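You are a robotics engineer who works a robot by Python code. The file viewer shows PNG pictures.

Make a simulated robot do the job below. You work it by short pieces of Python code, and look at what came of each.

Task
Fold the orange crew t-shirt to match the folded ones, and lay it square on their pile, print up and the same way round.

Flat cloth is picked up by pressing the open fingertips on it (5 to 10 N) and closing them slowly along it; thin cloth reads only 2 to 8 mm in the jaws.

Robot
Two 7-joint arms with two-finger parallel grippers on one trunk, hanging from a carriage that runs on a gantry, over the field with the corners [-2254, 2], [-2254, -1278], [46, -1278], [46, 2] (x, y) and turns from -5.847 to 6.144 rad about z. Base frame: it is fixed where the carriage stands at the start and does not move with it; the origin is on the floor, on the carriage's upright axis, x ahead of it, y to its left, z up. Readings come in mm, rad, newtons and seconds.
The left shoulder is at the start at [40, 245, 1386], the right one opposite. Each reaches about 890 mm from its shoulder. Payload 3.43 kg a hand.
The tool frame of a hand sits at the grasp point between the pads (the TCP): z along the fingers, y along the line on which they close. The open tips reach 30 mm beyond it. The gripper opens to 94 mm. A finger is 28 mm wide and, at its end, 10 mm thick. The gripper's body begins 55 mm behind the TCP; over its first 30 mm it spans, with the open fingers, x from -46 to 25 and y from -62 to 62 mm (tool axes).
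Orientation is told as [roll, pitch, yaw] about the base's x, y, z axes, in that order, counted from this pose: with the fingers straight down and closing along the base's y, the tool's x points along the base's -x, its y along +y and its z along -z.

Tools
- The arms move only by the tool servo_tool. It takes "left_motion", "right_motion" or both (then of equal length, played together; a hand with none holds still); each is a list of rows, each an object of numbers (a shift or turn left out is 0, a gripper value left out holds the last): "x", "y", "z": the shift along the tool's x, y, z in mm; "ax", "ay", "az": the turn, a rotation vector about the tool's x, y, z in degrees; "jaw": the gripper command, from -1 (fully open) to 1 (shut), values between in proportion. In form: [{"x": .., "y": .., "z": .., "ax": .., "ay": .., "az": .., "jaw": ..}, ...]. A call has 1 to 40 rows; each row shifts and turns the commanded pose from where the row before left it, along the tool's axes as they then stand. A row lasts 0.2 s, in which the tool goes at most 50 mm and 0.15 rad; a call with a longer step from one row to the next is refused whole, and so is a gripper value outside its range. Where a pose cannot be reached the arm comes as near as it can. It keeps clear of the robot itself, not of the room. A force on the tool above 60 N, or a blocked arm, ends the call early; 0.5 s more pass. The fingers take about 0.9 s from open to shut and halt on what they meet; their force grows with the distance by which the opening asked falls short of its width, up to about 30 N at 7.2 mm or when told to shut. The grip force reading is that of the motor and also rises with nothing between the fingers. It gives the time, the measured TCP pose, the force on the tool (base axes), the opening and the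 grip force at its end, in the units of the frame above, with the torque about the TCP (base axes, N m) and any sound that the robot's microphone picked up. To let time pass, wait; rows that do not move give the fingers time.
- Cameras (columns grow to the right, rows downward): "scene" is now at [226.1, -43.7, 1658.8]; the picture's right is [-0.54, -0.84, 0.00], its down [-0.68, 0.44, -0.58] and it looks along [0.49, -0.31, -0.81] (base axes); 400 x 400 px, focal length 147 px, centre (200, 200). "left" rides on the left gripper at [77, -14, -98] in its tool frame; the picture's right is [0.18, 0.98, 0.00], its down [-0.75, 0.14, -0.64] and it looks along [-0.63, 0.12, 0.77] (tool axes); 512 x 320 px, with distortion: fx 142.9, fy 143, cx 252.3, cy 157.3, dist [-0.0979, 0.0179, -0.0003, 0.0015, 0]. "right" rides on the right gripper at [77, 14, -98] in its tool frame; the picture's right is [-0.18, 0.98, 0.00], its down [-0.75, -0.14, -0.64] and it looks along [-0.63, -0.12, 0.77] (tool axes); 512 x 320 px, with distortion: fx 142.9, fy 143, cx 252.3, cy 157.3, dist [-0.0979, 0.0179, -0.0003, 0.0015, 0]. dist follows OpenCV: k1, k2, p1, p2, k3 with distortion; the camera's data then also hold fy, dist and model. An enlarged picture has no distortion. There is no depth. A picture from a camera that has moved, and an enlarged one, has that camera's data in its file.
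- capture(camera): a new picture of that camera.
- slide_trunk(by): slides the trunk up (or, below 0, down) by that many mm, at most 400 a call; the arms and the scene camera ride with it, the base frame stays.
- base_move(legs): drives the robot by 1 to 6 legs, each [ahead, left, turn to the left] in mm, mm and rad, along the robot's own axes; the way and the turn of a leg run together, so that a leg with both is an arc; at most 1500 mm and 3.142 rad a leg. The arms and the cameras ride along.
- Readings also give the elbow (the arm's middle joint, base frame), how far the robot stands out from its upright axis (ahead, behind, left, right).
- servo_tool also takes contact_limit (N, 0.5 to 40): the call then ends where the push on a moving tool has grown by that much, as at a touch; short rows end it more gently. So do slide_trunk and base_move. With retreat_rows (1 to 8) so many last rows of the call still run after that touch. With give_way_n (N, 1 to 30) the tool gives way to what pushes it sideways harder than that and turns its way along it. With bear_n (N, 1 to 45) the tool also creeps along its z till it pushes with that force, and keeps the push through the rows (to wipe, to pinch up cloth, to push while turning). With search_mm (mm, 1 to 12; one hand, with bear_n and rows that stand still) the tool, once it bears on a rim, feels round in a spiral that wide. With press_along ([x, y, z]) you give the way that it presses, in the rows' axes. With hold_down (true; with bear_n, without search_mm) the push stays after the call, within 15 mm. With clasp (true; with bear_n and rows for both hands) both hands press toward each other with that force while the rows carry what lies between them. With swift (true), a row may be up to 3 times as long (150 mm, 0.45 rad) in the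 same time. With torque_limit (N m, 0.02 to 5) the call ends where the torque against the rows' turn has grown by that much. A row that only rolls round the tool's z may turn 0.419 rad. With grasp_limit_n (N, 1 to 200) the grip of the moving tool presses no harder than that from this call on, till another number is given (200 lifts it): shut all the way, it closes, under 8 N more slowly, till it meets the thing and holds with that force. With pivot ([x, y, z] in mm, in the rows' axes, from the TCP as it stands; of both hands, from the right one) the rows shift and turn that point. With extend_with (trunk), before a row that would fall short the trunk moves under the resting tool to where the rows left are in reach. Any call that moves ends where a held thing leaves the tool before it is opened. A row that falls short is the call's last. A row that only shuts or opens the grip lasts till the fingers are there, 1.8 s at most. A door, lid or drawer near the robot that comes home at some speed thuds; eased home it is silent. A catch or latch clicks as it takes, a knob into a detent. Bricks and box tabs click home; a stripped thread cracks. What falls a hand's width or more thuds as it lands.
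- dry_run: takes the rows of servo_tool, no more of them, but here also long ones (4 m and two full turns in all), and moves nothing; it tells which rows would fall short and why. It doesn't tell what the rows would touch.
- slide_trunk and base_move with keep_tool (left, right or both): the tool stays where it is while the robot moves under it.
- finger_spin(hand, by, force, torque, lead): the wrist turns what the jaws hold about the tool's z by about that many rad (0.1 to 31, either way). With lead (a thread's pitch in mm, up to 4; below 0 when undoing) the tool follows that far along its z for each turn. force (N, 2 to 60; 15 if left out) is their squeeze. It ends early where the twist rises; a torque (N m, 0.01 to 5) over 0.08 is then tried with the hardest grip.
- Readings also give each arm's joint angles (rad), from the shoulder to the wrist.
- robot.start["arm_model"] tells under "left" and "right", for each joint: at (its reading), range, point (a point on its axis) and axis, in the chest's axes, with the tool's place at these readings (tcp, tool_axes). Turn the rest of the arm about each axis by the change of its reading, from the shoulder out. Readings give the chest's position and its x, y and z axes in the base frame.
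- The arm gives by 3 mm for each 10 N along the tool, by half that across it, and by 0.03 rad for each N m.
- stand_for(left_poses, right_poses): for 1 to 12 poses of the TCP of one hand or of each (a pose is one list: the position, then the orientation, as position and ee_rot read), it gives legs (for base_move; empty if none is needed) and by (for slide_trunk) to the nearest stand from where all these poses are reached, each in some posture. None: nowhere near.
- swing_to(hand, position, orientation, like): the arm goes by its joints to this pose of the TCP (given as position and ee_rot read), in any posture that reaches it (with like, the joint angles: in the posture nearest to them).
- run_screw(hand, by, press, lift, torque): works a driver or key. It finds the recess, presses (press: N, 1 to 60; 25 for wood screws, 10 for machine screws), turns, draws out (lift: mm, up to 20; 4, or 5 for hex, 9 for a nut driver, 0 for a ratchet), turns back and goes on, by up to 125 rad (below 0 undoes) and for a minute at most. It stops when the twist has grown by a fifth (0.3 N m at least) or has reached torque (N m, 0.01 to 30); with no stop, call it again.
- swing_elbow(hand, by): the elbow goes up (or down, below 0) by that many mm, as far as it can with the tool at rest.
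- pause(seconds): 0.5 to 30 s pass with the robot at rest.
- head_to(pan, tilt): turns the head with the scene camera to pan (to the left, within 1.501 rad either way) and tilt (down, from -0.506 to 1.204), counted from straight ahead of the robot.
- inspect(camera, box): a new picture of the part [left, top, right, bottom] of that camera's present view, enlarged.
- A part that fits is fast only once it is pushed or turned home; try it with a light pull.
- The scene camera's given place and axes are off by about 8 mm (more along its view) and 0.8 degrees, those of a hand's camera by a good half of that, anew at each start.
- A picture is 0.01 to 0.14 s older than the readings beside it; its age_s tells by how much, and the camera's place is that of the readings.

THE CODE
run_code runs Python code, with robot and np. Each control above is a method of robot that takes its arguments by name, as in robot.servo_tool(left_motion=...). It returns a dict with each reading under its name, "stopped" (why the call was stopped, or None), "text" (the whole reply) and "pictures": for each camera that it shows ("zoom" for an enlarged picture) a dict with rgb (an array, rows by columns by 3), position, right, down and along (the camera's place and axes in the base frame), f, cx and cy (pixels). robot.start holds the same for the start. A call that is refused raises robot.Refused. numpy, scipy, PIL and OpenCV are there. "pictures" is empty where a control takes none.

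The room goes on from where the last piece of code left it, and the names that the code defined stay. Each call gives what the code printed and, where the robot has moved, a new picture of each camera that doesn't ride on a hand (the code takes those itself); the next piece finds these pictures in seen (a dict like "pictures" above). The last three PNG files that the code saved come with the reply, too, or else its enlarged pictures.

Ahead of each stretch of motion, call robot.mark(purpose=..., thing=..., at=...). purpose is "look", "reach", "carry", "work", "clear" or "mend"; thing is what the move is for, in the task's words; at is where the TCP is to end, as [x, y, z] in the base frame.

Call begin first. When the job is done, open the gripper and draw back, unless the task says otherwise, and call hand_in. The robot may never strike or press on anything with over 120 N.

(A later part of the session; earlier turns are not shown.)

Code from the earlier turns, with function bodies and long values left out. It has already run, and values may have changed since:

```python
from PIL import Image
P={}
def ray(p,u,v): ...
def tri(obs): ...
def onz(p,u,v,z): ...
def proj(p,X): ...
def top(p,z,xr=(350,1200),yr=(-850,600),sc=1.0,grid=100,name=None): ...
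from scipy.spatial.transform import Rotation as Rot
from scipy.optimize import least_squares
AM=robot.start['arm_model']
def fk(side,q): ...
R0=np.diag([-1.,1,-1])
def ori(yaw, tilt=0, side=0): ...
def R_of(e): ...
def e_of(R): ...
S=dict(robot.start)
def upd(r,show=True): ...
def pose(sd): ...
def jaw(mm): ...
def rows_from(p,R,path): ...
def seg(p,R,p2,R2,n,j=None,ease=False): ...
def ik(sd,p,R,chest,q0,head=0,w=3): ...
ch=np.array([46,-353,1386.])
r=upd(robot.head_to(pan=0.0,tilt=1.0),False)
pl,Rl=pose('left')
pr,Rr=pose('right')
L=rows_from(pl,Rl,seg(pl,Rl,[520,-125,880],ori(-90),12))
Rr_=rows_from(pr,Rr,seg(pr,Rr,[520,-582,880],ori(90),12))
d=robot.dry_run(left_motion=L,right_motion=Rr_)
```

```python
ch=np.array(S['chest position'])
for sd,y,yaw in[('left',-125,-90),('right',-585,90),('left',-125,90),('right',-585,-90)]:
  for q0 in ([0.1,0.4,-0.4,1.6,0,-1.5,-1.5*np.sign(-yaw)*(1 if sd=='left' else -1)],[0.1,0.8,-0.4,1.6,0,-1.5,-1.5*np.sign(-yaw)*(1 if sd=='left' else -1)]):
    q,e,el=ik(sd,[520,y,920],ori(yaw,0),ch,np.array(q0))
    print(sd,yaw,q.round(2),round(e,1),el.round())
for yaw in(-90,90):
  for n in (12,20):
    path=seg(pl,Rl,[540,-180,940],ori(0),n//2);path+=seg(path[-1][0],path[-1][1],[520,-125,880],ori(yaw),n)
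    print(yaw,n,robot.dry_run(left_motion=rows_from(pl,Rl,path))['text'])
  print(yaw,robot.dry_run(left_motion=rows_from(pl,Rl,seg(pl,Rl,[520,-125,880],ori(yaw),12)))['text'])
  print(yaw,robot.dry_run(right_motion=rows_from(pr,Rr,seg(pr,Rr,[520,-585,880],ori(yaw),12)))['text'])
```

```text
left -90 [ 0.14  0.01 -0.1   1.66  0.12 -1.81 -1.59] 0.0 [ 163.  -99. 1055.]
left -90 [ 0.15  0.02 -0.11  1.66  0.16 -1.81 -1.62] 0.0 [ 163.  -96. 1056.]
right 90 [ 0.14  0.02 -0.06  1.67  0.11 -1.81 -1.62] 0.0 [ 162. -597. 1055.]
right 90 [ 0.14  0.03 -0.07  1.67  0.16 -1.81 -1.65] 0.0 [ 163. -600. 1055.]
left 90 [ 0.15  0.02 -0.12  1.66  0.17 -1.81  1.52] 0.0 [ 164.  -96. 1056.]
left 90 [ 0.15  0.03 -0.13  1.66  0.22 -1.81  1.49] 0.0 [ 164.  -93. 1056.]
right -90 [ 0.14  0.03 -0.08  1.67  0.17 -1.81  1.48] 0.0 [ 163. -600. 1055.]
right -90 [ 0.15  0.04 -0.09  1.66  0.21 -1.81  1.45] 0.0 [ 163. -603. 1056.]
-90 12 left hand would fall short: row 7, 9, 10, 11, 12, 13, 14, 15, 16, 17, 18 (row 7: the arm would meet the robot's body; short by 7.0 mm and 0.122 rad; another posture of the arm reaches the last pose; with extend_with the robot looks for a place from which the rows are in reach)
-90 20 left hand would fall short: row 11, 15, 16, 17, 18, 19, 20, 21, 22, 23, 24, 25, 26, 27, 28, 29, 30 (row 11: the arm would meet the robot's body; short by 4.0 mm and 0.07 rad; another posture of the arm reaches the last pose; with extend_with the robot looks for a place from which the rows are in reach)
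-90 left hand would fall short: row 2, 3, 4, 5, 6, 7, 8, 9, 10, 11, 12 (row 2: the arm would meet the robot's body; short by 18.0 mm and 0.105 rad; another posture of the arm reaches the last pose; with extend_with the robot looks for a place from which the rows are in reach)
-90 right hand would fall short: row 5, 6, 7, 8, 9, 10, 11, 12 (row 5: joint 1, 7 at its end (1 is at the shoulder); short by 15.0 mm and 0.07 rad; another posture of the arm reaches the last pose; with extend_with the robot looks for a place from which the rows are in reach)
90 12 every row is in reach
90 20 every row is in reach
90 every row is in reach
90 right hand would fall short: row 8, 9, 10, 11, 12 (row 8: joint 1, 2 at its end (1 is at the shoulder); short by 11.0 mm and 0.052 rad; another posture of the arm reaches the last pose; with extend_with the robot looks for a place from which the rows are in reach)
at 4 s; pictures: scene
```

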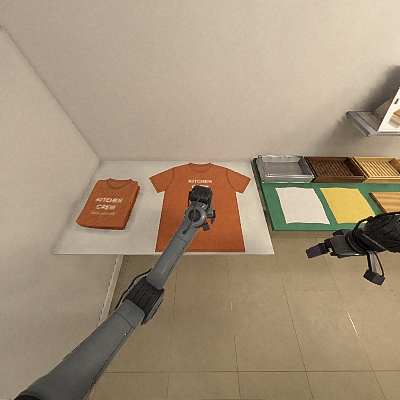

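```python
robot.mark(purpose='reach',thing='orange crew t-shirt hem, right corner',at=[520,-585,920])
r=upd(robot.swing_to(hand='right',position=[520,-585,920],orientation=e_of(ori(-90)),like=[0.14,0.03,-0.08,1.67,0.17,-1.81,1.48]))
robot.mark(purpose='reach',thing='orange crew t-shirt hem, left corner',at=[520,-125,880])
def move(lp=None,rp=None,dry=False,show=True,**kw):
    a={}
    if lp is not None: a['left_motion']=rows_from(*pose('left'),lp)
    if rp is not None: a['right_motion']=rows_from(*pose('right'),rp)
    if dry:
        t=robot.dry_run(**a)['text'];print(t);return t
    r=upd(robot.servo_tool(**a,**kw),show)
    if r.get('stopped') or 'short' in r['text']: print(r['text'])
    return r
lp=seg(*pose('left'),[520,-125,880],ori(90),12,jaw(66))
rp=seg(*pose('right'),[520,-585,880],ori(-90),12,jaw(66))
if 'every row' in move(lp,rp,dry=True):
    move(lp,rp)
    P['l2']=robot.capture(camera='left')['pictures']['left']
    P['r2']=robot.capture(camera='right')['pictures']['right']
    a=top(P['l2'],800,xr=(420,650),yr=(-220,-20),sc=2.5,grid=50)
    b=top(P['r2'],800,xr=(420,650),yr=(-700,-500),sc=2.5,grid=50)
    Image.fromarray(np.hstack([a,b])).save('t1.png')
    Image.fromarray(np.hstack([P['l2']['rgb'],P['r2']['rgb']])).save('t2.png')
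```

```text
stopped None t 8.2
  left [577.5, -352.7, 1012.2] [-0.002, 0.0, 0.0] F [0.5, -0.8, -1.2] open 94.0 grip 0.1 elb [271.0, -184.0, 1115.0] q [0.524, -0.206, -0.511, 1.346, 0.281, -1.909, 0.276]
  right [520.1, -585.2, 920.1] [0.004, -0.002, -1.567] F [0.2, -0.9, 1.0] open 94.0 grip 0.0 elb [162.0, -602.0, 1056.0] q [0.143, 0.035, -0.087, 1.667, 0.19, -1.808, 1.464]
  base [43.6, -347.5, 0.005] chest [43.3, -346.5, 1386.3]
every row is in reach
stopped None t 11.0
  left [519.6, -123.9, 879.9] [-0.002, 0.0, 1.576] F [-1.3, 0.4, -0.8] open 66.0 grip 0.1 elb [181.0, -89.0, 1061.0] q [0.204, 0.061, -0.293, 1.492, 0.867, -1.723, 0.991]
  right [519.4, -585.1, 880.7] [-0.003, -0.002, -1.573] F [0.0, -0.6, 2.6] open 66.0 grip 0.1 elb [159.0, -596.0, 1055.0] q [0.133, 0.017, -0.077, 1.569, 0.195, -1.707, 1.454]
  base [43.6, -347.6, 0.005] chest [43.2, -346.5, 1386.3]
at 11 s; pictures: scene, t1.png, t2.png
```

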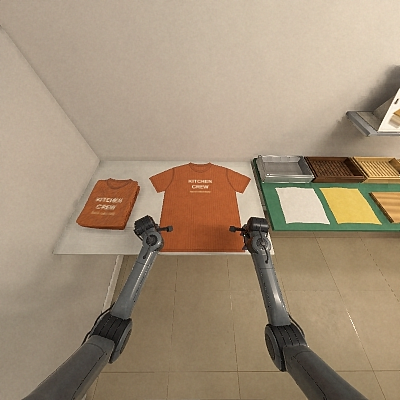

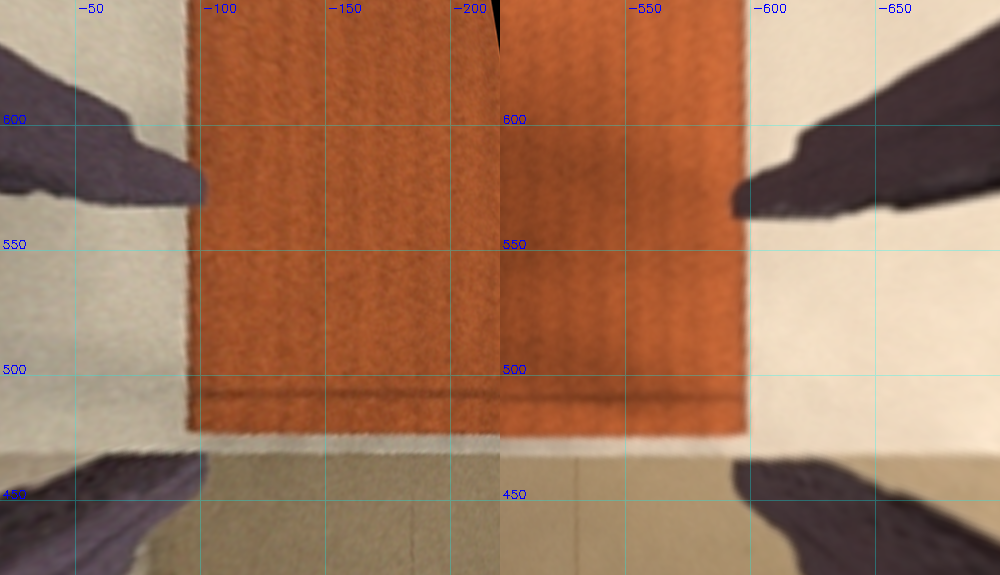

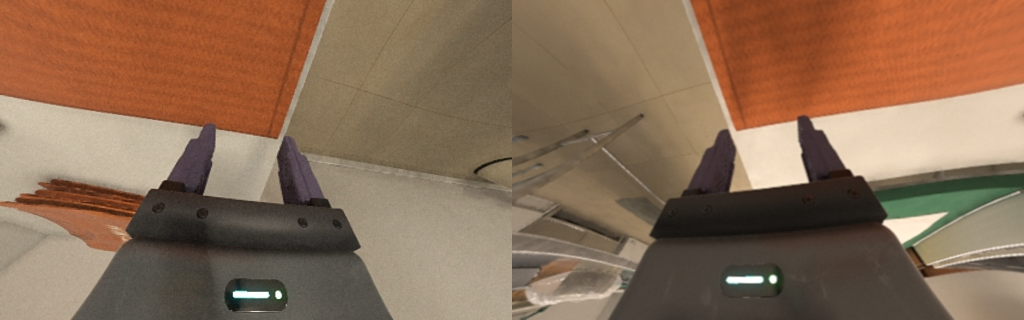

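```python
robot.mark(purpose='reach',thing='orange crew t-shirt hem corners',at=[521,-120,832])
lp=seg(*pose('left'),[521,-120,845],ori(90),2)+seg([521,-120,845],ori(90),[521,-120,822],ori(90),7)
rp=seg(*pose('right'),[521,-574,845],ori(-90),2)+seg([521,-574,845],ori(-90),[521,-574,822],ori(-90),7)
r=move(lp,rp,contact_limit=6)
```

```text
stopped stopped in row 8 (right hand): the force on the tool changed by as much as was asked; the commanded pose now lies on the row's line, as far along as the tool got t 14.2
  left [521.8, -121.1, 833.0] [0.0, 0.0, 1.564] F [-1.1, 1.2, -1.0] open 66.0 grip 0.3 elb [181.0, -122.0, 1061.0] q [0.199, -0.049, -0.155, 1.349, 0.803, -1.546, 0.922]
  right [522.1, -573.9, 833.2] [-0.004, 0.007, -1.572] F [0.1, -1.4, 2.0] open 66.0 grip 0.1 elb [163.0, -585.0, 1056.0] q [0.145, -0.017, -0.068, 1.422, 0.199, -1.571, 1.443]
  base [43.6, -347.5, 0.005] chest [43.3, -346.5, 1386.3]
clock: 14.2
left_position: [521.8, -121.1, 833.0]
left_ee_rot: [0.0, 0.0, 1.564]
left_contact_force: [-1.1, 1.2, -1.0]
left_torque: [-0.17, -0.16, 0.03]
left_opening: 66.0
left_finger_force: 0.3
left_joint angles: [0.199, -0.049, -0.155, 1.349, 0.803, -1.546, 0.922]
left_elbow: [181.0, -122.0, 1061.0]
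right_position: [522.1, -573.9, 833.2]
right_ee_rot: [-0.004, 0.007, -1.572]
right_contact_force: [0.1, -1.4, 2.0]
right_torque: [0.12, 0.2, -0.13]
right_opening: 66.0
right_finger_force: 0.1
right_joint angles: [0.145, -0.017, -0.068, 1.422, 0.199, -1.571, 1.443]
right_elbow: [163.0, -585.0, 1056.0]
left joints allow a turn about the tool's z of: [6.283, -1.222]
right joints allow a turn about the tool's z of: [2.443, -6.283]
trunk travel left (down, up): [-540.0, 241.0]
robot x, y, heading: [43.6, -347.5, 0.005]
stands out: [530.0, 90.0, 310.0, 300.0]
chest position: [43.3, -346.5, 1386.3]
chest axes: [[1.0, -0.0001, 0.0001], [0.0001, 1.0, 0.0], [-0.0001, 0.0, 1.0]]
head pan, tilt: [-0.002, 1.002]
stopped in row 8 (right hand): the force on the tool changed by as much as was asked; the commanded pose now lies on the row's line, as far along as the tool got
at 14 s; pictures: scene
```

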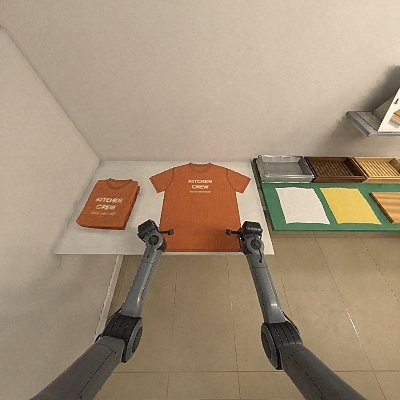

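```python
robot.mark(purpose='work',thing='pinch the orange crew t-shirt hem',at=[521,-120,831])
def pinch_rows(o,n=10,wait=5):
    return [dict(jaw=jaw(o))]*wait+[dict(jaw=jaw(o*(1-i/n))) for i in range(1,n+1)]+[dict(jaw=1.0)]*2
rows=pinch_rows(66)
r=upd(robot.servo_tool(left_motion=rows,right_motion=rows,bear_n=7));print(r['text'][-400:])
def hands(name='h.png',zoom=None):
    if zoom:
        a=robot.inspect(camera='left',box=zoom)['pictures']['zoom'];b=robot.inspect(camera='right',box=zoom)['pictures']['zoom']
    else:
        a=robot.capture(camera='left')['pictures']['left'];b=robot.capture(camera='right')['pictures']['right']
    Image.fromarray(np.hstack([a['rgb'],b['rgb']])).save(name);return a,b
hands('h.png',[170,70,330,190]);
```

```text
stopped None t 19.7
  left [522.5, -120.7, 832.4] [0.0, -0.002, 1.566] F [-3.4, -1.9, 6.9] open 4.4 grip 29.9 elb [181.0, -122.0, 1061.0] q [0.201, -0.051, -0.154, 1.346, 0.803, -1.545, 0.922]
  right [522.8, -573.3, 832.8] [0.005, 0.009, -1.569] F [0.3, -1.1, 6.5] open 4.2 grip 29.8 elb [161.0, -584.0, 1055.1] q [0.14, -0.019, -0.066, 1.426, 0.199, -1.562, 1.438]
  base [43.6, -347.6, 0.005] chest [43.7, -346.5, 1386.4]
llow a turn about the tool's z of: [6.283, -1.222]
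right joints allow a turn about the tool's z of: [2.443, -6.283]
trunk travel left (down, up): [-540.0, 241.0]
robot x, y, heading: [43.6, -347.6, 0.005]
stands out: [530.0, 90.0, 310.0, 300.0]
chest position: [43.7, -346.5, 1386.4]
chest axes: [[1.0, -0.0001, 0.0006], [0.0001, 1.0, -0.0001], [-0.0006, 0.0001, 1.0]]
head pan, tilt: [-0.002, 1.002]
at 20 s; pictures: scene, h.png
```

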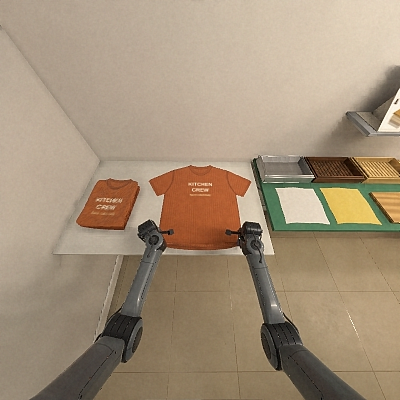

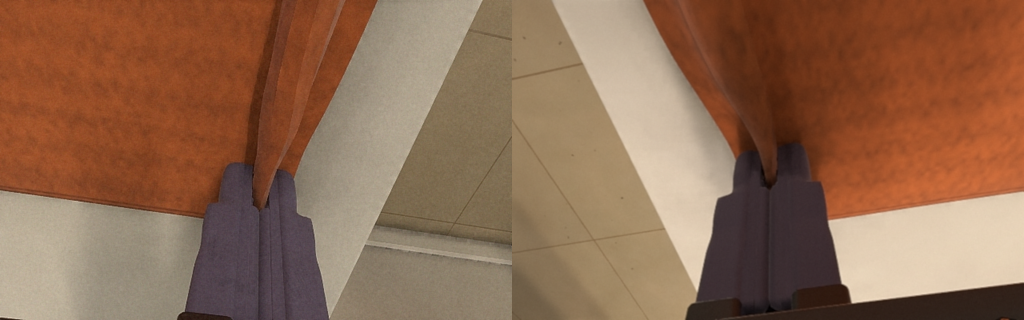

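```python
from scipy.interpolate import PchipInterpolator
def tip_path(keys,n,j=None,ease=0.6):
    # keys: rows [x,y,z,yaw,tilt,side] of the finger tips; first is the start
    K=np.array(keys,float);d=np.linalg.norm(np.diff(K[:,:3],axis=0),axis=1)+3*np.linalg.norm(np.diff(K[:,3:],axis=0),axis=1)
    u=np.r_[0,np.cumsum(d)];f=PchipInterpolator(u/u[-1],K);o=[]
    for i in range(1,n+1):
        t=i/n;t=(1-ease)*t+ease*(0.5-0.5*np.cos(np.pi*t));k=f(t);R=ori(*k[3:])
        o.append((k[:3]-30*R[:,2],R,j))
    return o
def tip(sd):
    p,R=pose(sd);return p+30*R[:,2]
def both(keys,n,yl,yr,yawl=90,yawr=-90,**k):
    return (tip_path([[x,yl,z,yawl,t,0] for x,z,t in keys],n,**k),tip_path([[x,yr,z,yawr,t,0] for x,z,t in keys],n,**k))
keys=[(522.6,802.5,0),(535,900,8),(565,1100,35),(585,1300,62),(575,1475,80)]
lp,rp=both(keys,28,-121,-573)
t=move(lp,rp,dry=True)
if 'every row' in t:
    robot.mark(purpose='work',thing='lift the orange crew t-shirt by the hem to turn it print down',at=lp[-1][0].tolist())
    move(lp,rp)
    hands();
```

```text
every row is in reach
stopped None t 25.8
  left [545.1, -120.7, 1475.9] [-1.395, 0.0, 1.573] F [-2.1, 0.6, -1.9] open 4.0 grip 30.2 elb [332.0, 51.0, 1210.0] q [0.862, 0.504, -0.476, 2.424, 0.747, -1.773, 1.501]
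  right [548.0, -570.0, 1475.9] [1.389, -0.003, -1.576] F [-0.1, 0.6, -1.2] open 4.0 grip 30.4 elb [330.0, -653.0, 1160.0] q [0.735, 0.195, -0.19, 2.423, 0.176, -1.751, 1.667]
  base [43.6, -347.6, 0.005] chest [43.1, -346.4, 1386.7]
at 26 s; pictures: scene, h.png
```

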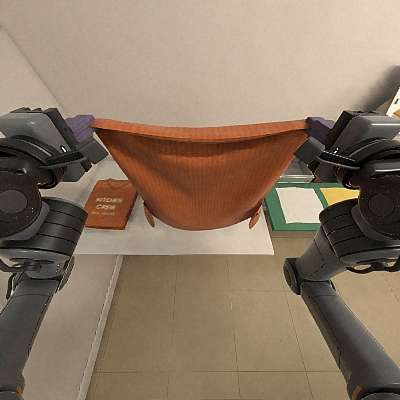

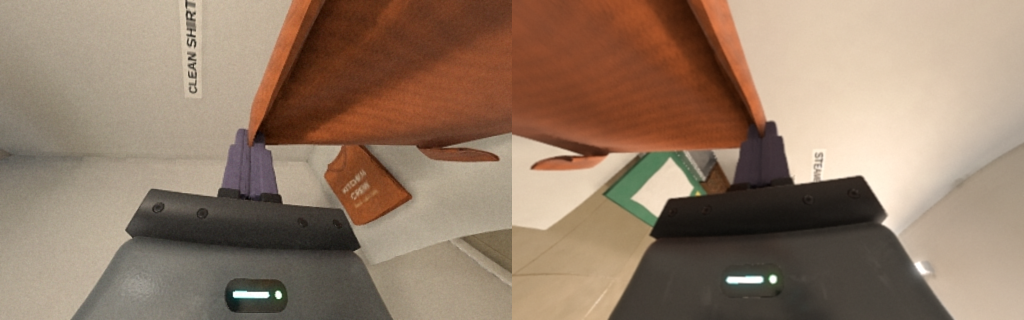

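```python
z=robot.inspect(camera='scene',box=[120,130,290,270])['pictures']['zoom']
Image.fromarray(z['rgb']).resize((900,900),Image.LANCZOS).save('t1.png')
a=robot.inspect(camera='left',box=[290,0,512,200])['pictures']['zoom'];b=robot.inspect(camera='right',box=[0,0,222,200])['pictures']['zoom']
Image.fromarray(np.hstack([a['rgb'],b['rgb']])).save('t2.png')
```

```text
at 28 s; pictures: t1.png, t2.png
```

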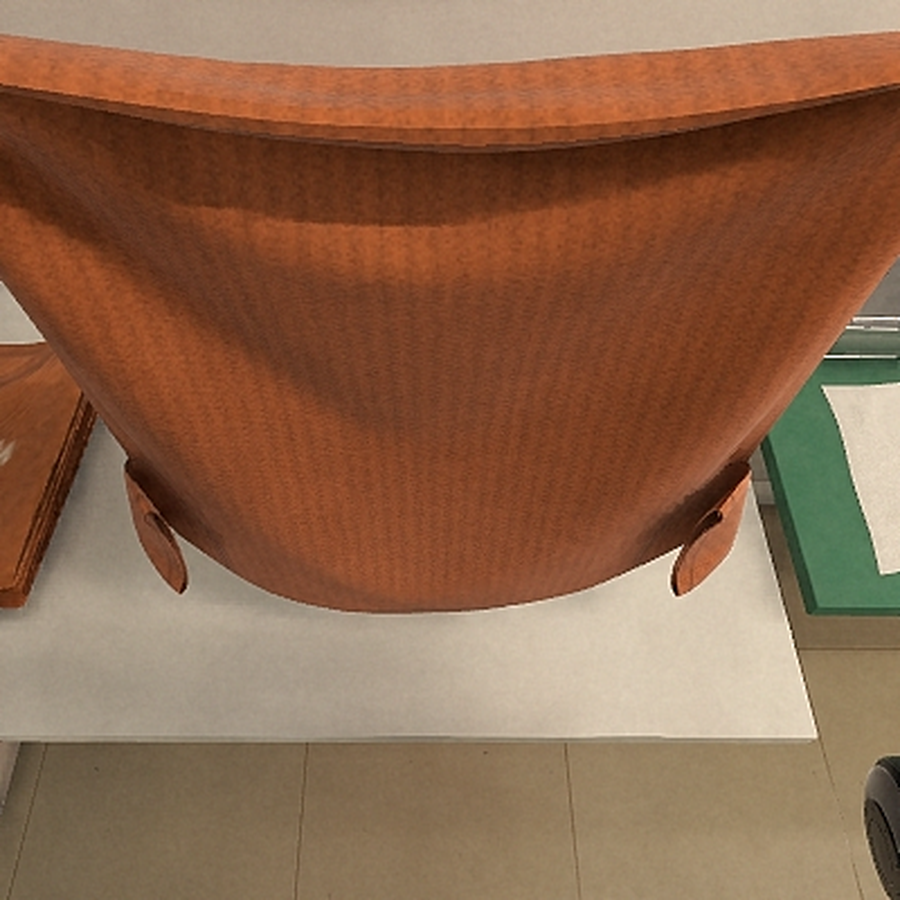

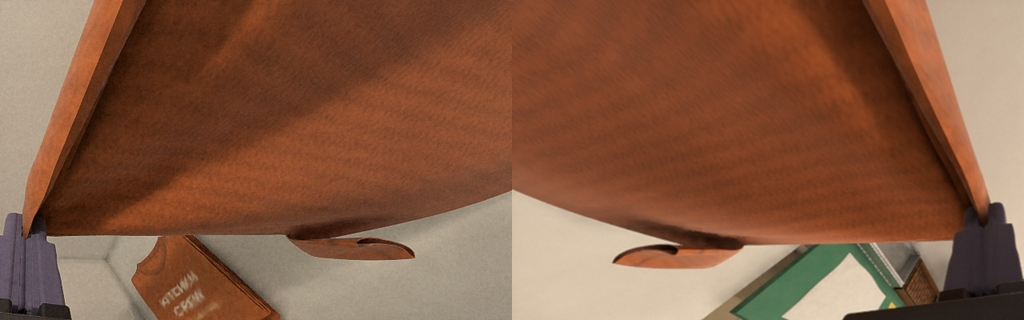

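```python
robot.mark(purpose='work',thing='lay the orange crew t-shirt print down over the table edge',at=[400,-121,1340])
r=upd(robot.base_move(legs=[[-150,0,0]]))
tl,tr=tip('left'),tip('right');print(tl,tr)
x0=(tl[0]+tr[0])/2
lp=tip_path([[*tl,90,80,0],[x0-2,-120,1330,90,66,0]],7)
rp=tip_path([[*tr,-90,80,0],[x0-2,-573,1330,-90,66,0]],7)
z=robot.inspect(camera='scene',box=[110,110,290,290])['pictures']['zoom']
Image.fromarray(z['rgb']).resize((800,800),Image.LANCZOS).save('t1.png')
hands();
move(lp,rp,dry=True)
```

```text
stopped None t 29.2
  left [396.7, -121.5, 1475.5] [-1.393, -0.002, 1.571] F [-1.9, -0.4, -1.0] open 4.0 grip 30.2 elb [184.0, 50.0, 1210.0] q [0.862, 0.504, -0.476, 2.423, 0.747, -1.773, 1.501]
  right [398.2, -570.6, 1475.7] [1.389, -0.004, -1.578] F [0.2, -1.3, -2.1] open 4.0 grip 30.4 elb [180.0, -653.0, 1160.0] q [0.735, 0.197, -0.19, 2.424, 0.175, -1.751, 1.667]
  base [-105.5, -344.5, -0.004] chest [-106.1, -346.3, 1386.6]
[ 426.22707201 -121.48337447 1470.1941785 ] [ 427.70469345 -570.83424194 1470.27614574]
every row is in reach
at 30 s; pictures: scene, t1.png, h.png
```

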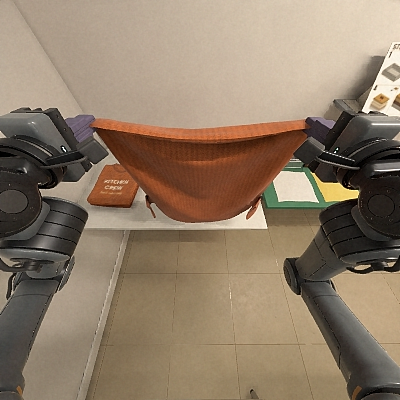

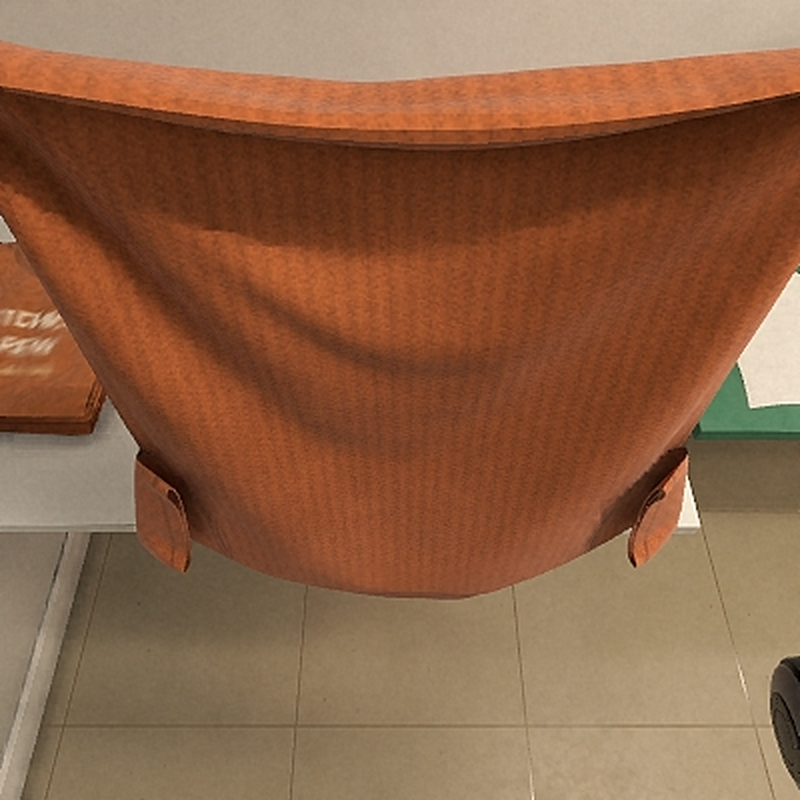

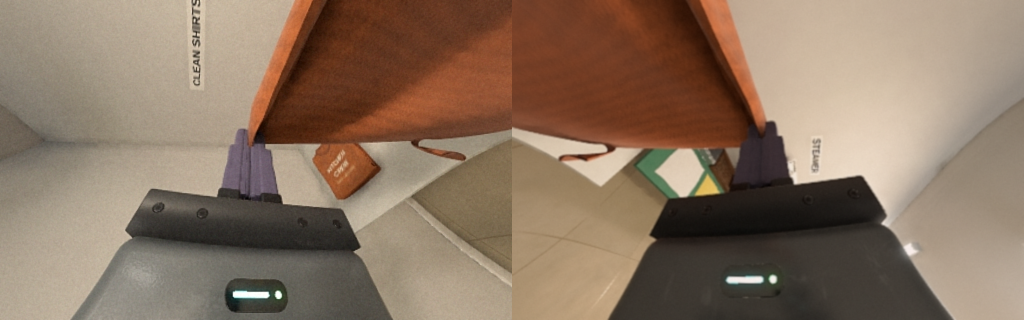

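```python
lp=tip_path([[*tl,90,80,0],[x0-6,-117,1330,90,68,0]],7)
rp=tip_path([[*tr,-90,80,0],[x0-6,-577,1330,-90,68,0]],7)
if 'every' in move(lp,rp,dry=True):
    move(lp,rp)
def zs(box,name='t1.png',size=800):
    z=robot.inspect(camera='scene',box=box)['pictures']['zoom']
    Image.fromarray(z['rgb']).resize((size,size),Image.LANCZOS).save(name);return z
zs([110,110,290,290]);hands();
```

```text
every row is in reach
stopped None t 36.4
  left [393.4, -117.0, 1341.1] [-1.185, 0.0, 1.571] F [-1.1, -1.5, -2.6] open 4.0 grip 30.2 elb [106.0, 70.0, 1148.0] q [0.532, 0.572, -0.511, 2.478, 0.815, -1.674, 1.504]
  right [393.7, -576.4, 1342.4] [1.185, 0.0, -1.567] F [0.0, 0.5, -0.5] open 4.0 grip 30.1 elb [84.0, -657.0, 1088.0] q [0.375, 0.208, -0.176, 2.484, 0.218, -1.653, 1.623]
  base [-106.0, -344.5, -0.004] chest [-106.2, -346.3, 1386.3]
at 37 s; pictures: scene, t1.png, h.png
```

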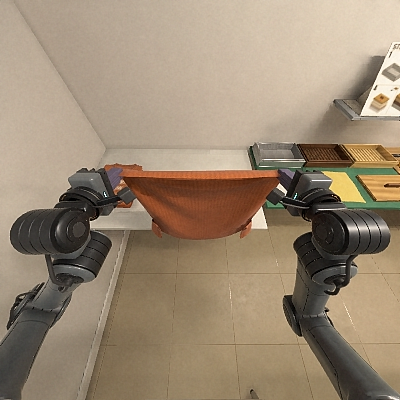

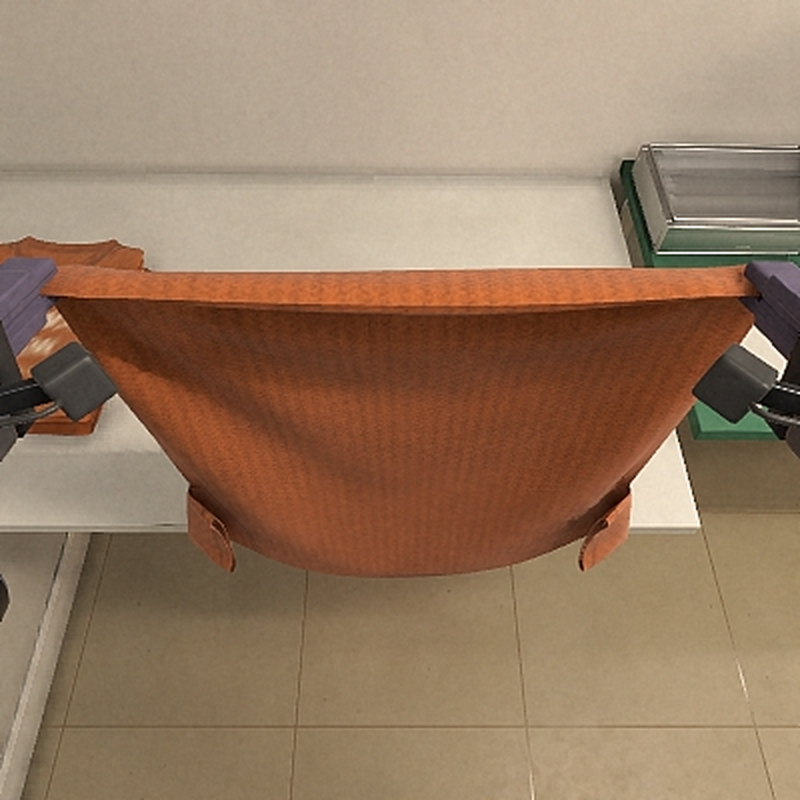

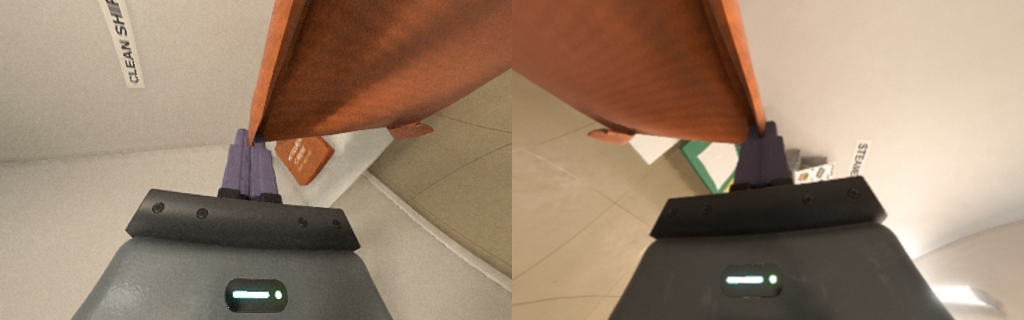

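```python
robot.mark(purpose='work',thing='lay the upper half of the orange crew t-shirt print down',at=[800,-117,1120])
r=upd(robot.base_move(legs=[[152,0,0]]))
tl,tr=tip('left'),tip('right');print(tl,tr)
lp=tip_path([[*tl,90,68,0],[690,-118,1235,90,55,0],[815,-118,1105,90,48,0]],14)
rp=tip_path([[*tr,-90,68,0],[690,-576,1235,-90,55,0],[815,-576,1105,-90,48,0]],14)
if 'every' in move(lp,rp,dry=True):
    move(lp,rp)
z=zs([120,130,280,290]);hands();
top(z,802,xr=(350,950),yr=(-850,150),name='t2.png');
```

```text
stopped None t 38.6
  left [542.8, -117.5, 1342.0] [-1.185, 0.0, 1.571] F [0.2, -0.2, -3.5] open 4.0 grip 30.4 elb [256.0, 70.0, 1148.0] q [0.534, 0.572, -0.513, 2.478, 0.813, -1.677, 1.506]
  right [543.0, -576.7, 1342.4] [1.185, 0.0, -1.567] F [0.3, -0.7, -0.3] open 4.0 grip 30.0 elb [233.0, -658.0, 1088.0] q [0.375, 0.208, -0.176, 2.484, 0.218, -1.653, 1.623]
  base [41.4, -346.8, 0.002] chest [43.1, -346.6, 1386.5]
[ 570.59497155 -117.49433891 1330.71108844] [ 570.79477184 -576.59448146 1331.11108844]
every row is in reach
stopped None t 42.0
  left [793.1, -118.7, 1124.9] [-0.843, 0.003, 1.569] F [-0.3, 1.0, -0.3] open 4.0 grip 30.5 elb [315.0, -179.0, 1150.1] q [0.682, -0.25, 0.175, 1.332, 0.464, -1.082, 0.941]
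  right [793.1, -575.7, 1124.8] [0.845, 0.003, -1.574] F [-0.8, 0.0, -0.6] open 4.0 grip 30.1 elb [309.0, -574.0, 1133.0] q [0.635, -0.056, -0.01, 1.354, 0.134, -1.143, 1.45]
  base [41.9, -346.8, 0.002] chest [43.4, -346.5, 1386.7]
at 43 s; pictures: scene, t1.png, h.png, t2.png
```

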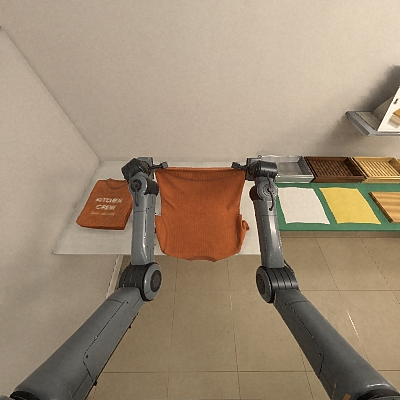

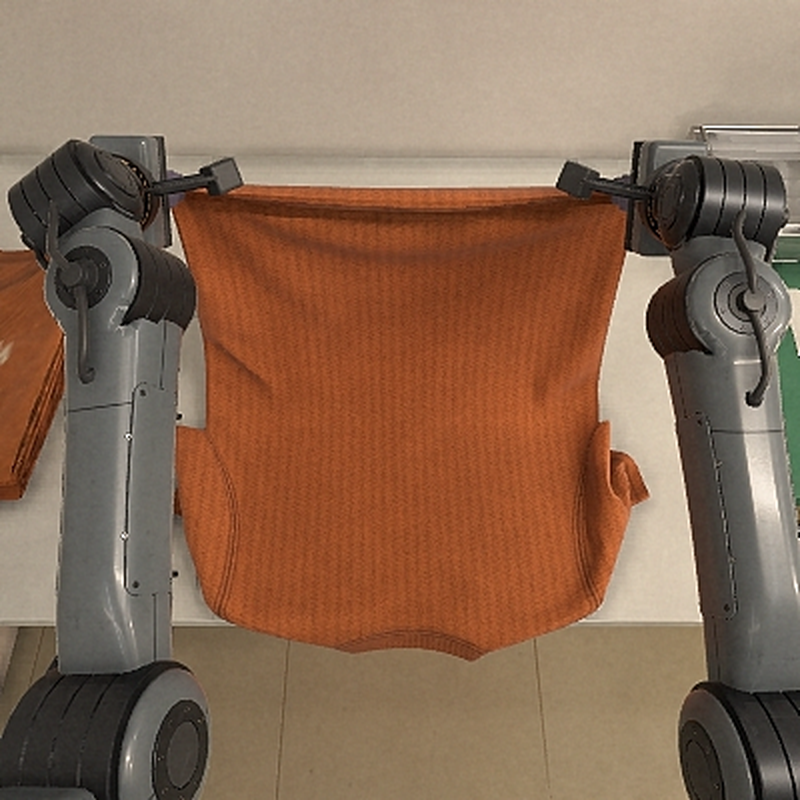

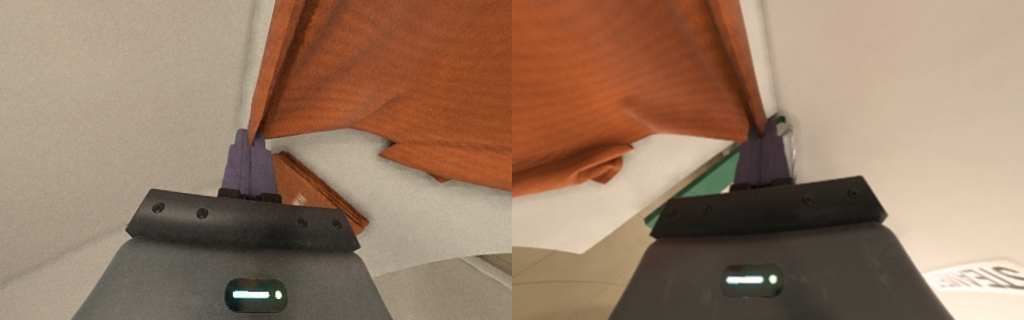

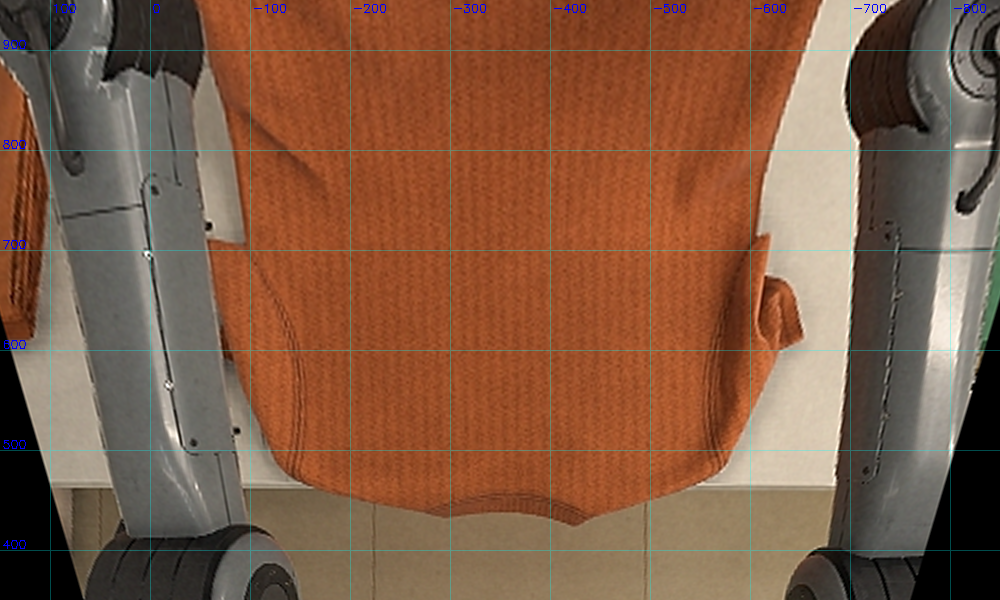

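```python
a=robot.inspect(camera='left',box=[365,115,512,215])['pictures']['zoom'];b=robot.inspect(camera='right',box=[0,110,147,210])['pictures']['zoom']
Image.fromarray(a['rgb']).resize((1024,640),Image.LANCZOS).save('t1.png');Image.fromarray(b['rgb']).resize((1024,640),Image.LANCZOS).save('t2.png')
zs([215,200,265,260],'t3.png');
```

```text
at 47 s; pictures: t1.png, t2.png, t3.png
```

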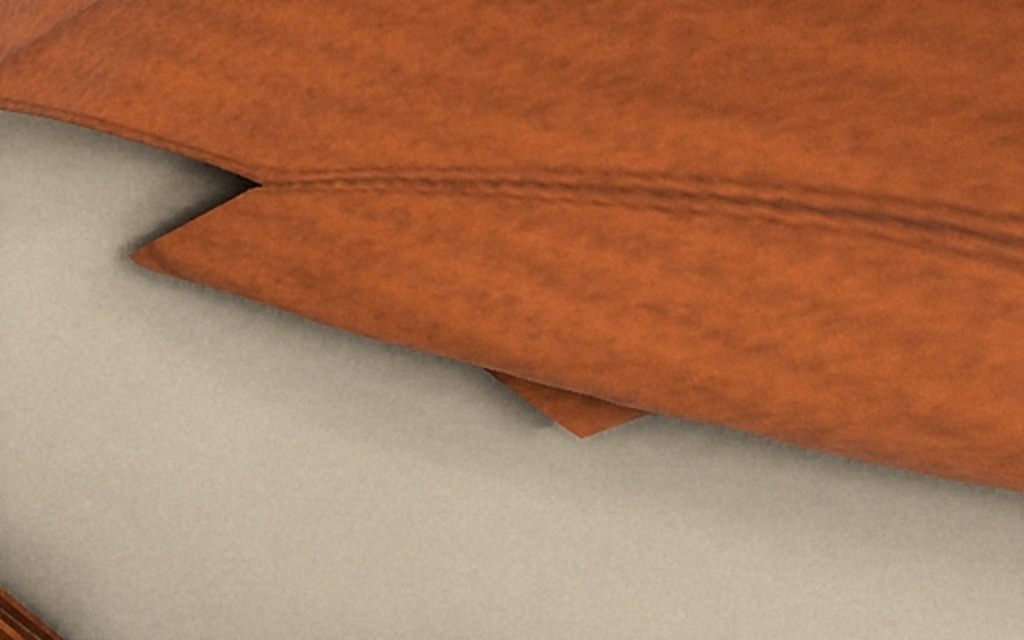

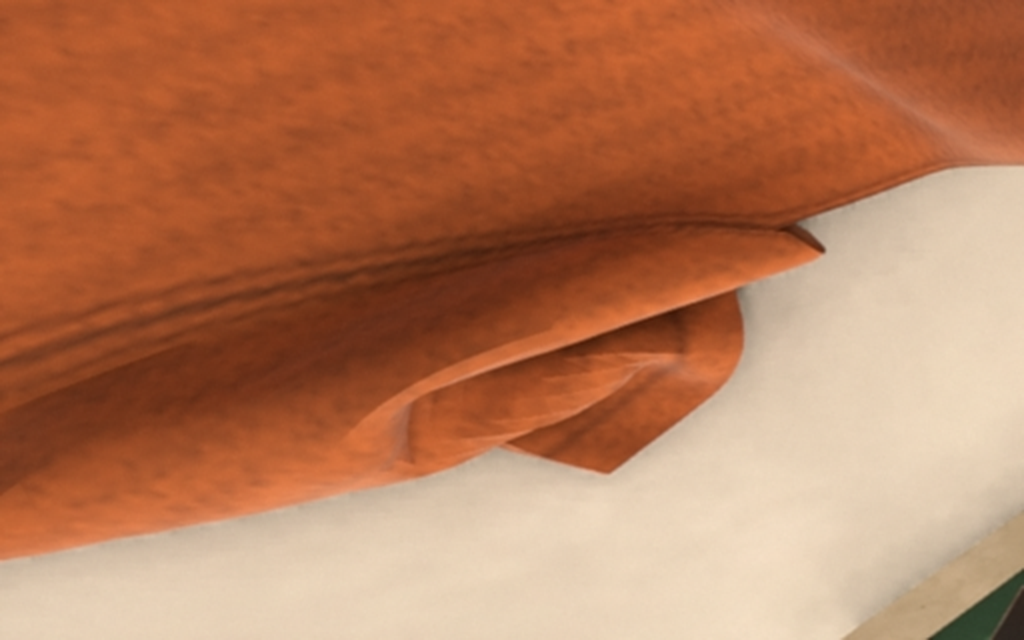

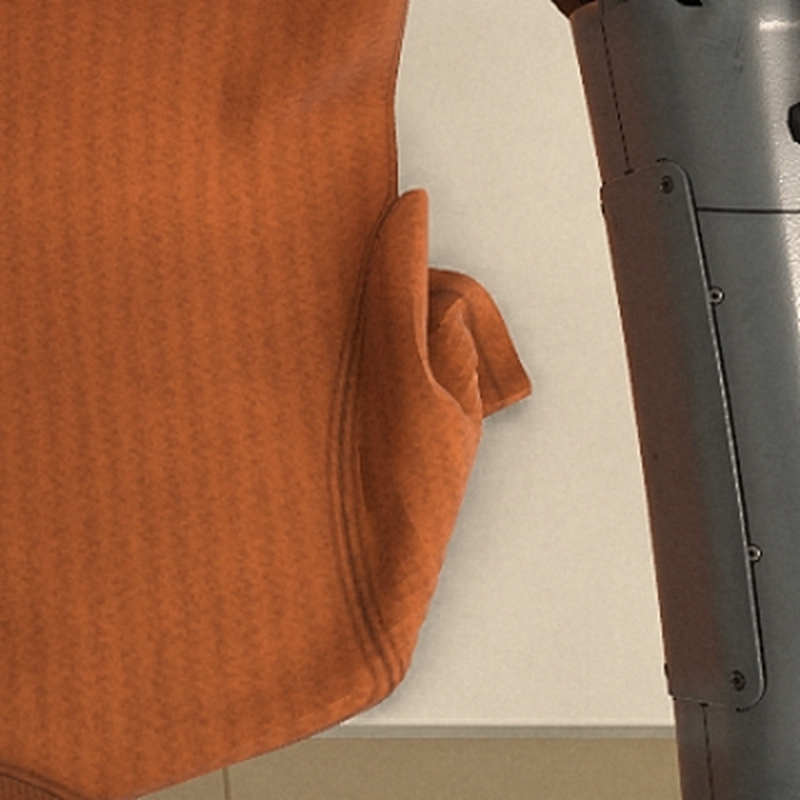

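```python
robot.mark(purpose='work',thing='fold the orange crew t-shirt in half',at=[830,-118,1070])
tl,tr=tip('left'),tip('right')
lp=tip_path([[*tl,90,48,0],[853,-118,1100,90,48,0],[858,-118,1045,90,46,0]],7)
rp=tip_path([[*tr,-90,48,0],[853,-576,1100,-90,48,0],[858,-576,1045,-90,46,0]],7)
if 'every' in move(lp,rp,dry=True):
    move(lp,rp)
z=zs([120,130,280,290]);hands();
top(z,802,xr=(350,950),yr=(-850,150),name='t2.png');
```

```text
every row is in reach
stopped None t 50.0
  left [835.1, -117.1, 1065.1] [-0.798, -0.005, 1.572] F [0.1, 1.8, -0.6] open 4.0 grip 30.0 elb [344.0, -168.0, 1178.0] q [0.806, -0.223, 0.278, 0.976, 0.358, -0.888, 1.005]
  right [834.9, -576.6, 1065.7] [0.799, 0.0, -1.566] F [-0.3, 1.3, 1.4] open 4.0 grip 30.1 elb [338.0, -572.0, 1163.0] q [0.757, -0.066, 0.04, 1.0, 0.103, -0.953, 1.438]
  base [41.9, -346.8, 0.002] chest [43.5, -346.6, 1386.7]
at 50 s; pictures: scene, t1.png, h.png, t2.png
```

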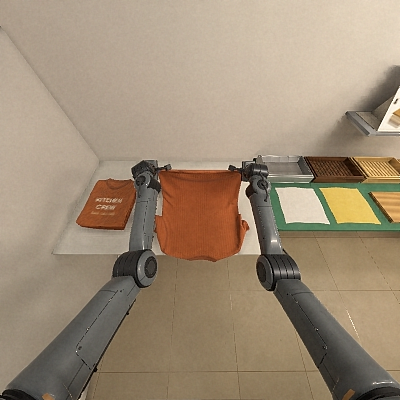

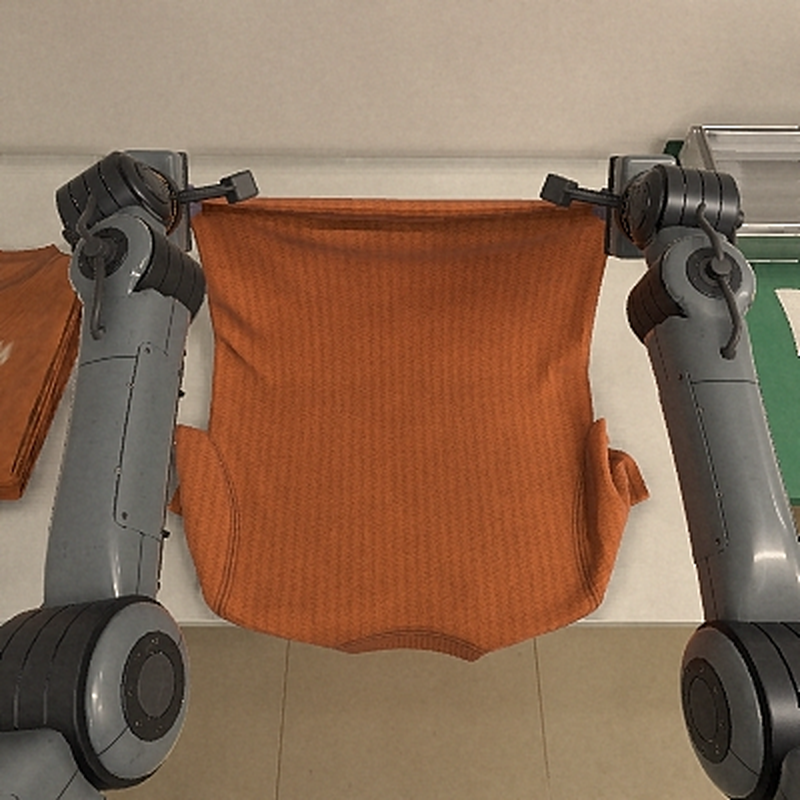

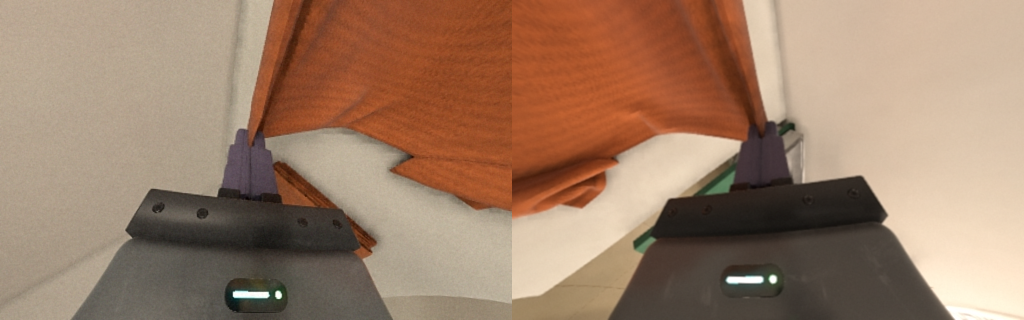

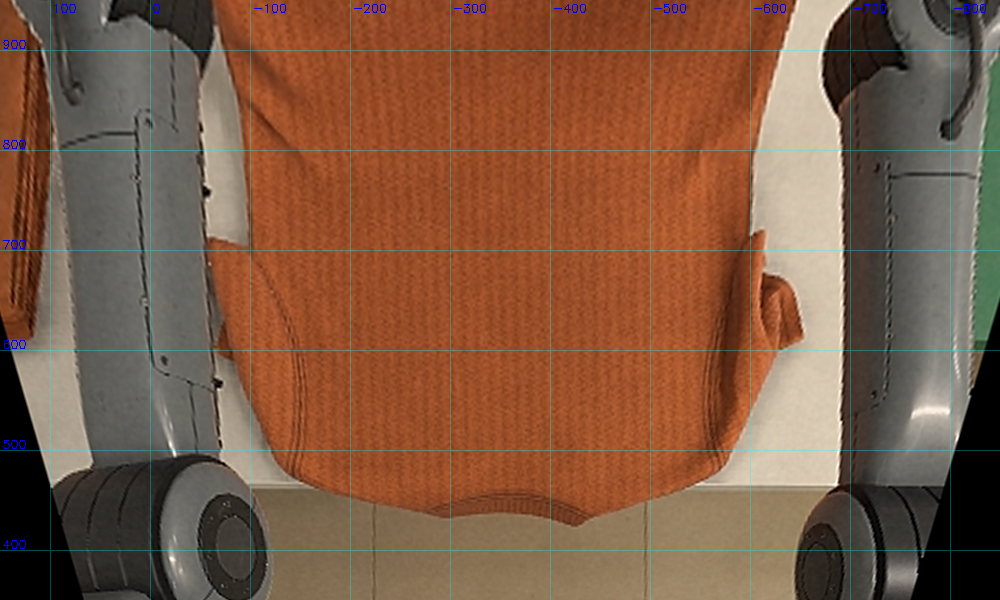

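```python
robot.mark(purpose='work',thing='fold the orange crew t-shirt in half',at=[510,-120,846])
tl,tr=tip('left'),tip('right')
K=[(765,1030,42),(645,980,32),(555,895,20),(516,816,10)]
lp=tip_path([[*tl,90,46,0]]+[[x,-120,z,90,t,0] for x,z,t in K],20)
rp=tip_path([[*tr,-90,46,0]]+[[x,-575,z,-90,t,0] for x,z,t in K],20)
if 'every' in move(lp,rp,dry=True):
    move(lp,rp)
z=zs([120,130,280,290]);hands();
top(z,806,xr=(350,950),yr=(-850,150),name='t2.png');
```

```text
every row is in reach
stopped None t 54.9
  left [511.2, -121.8, 846.1] [-0.176, 0.003, 1.571] F [-1.2, 0.3, 0.2] open 4.0 grip 30.0 elb [132.0, -138.0, 1052.0] q [0.049, -0.101, -0.091, 1.564, 0.721, -1.407, 0.937]
  right [511.2, -575.1, 846.4] [0.175, 0.0, -1.574] F [1.5, -2.2, 2.6] open 4.0 grip 29.5 elb [118.0, -583.0, 1048.0] q [0.01, -0.021, -0.08, 1.606, 0.265, -1.44, 1.386]
  base [41.9, -346.8, 0.002] chest [43.6, -346.6, 1386.3]
at 55 s; pictures: scene, t1.png, h.png, t2.png
```

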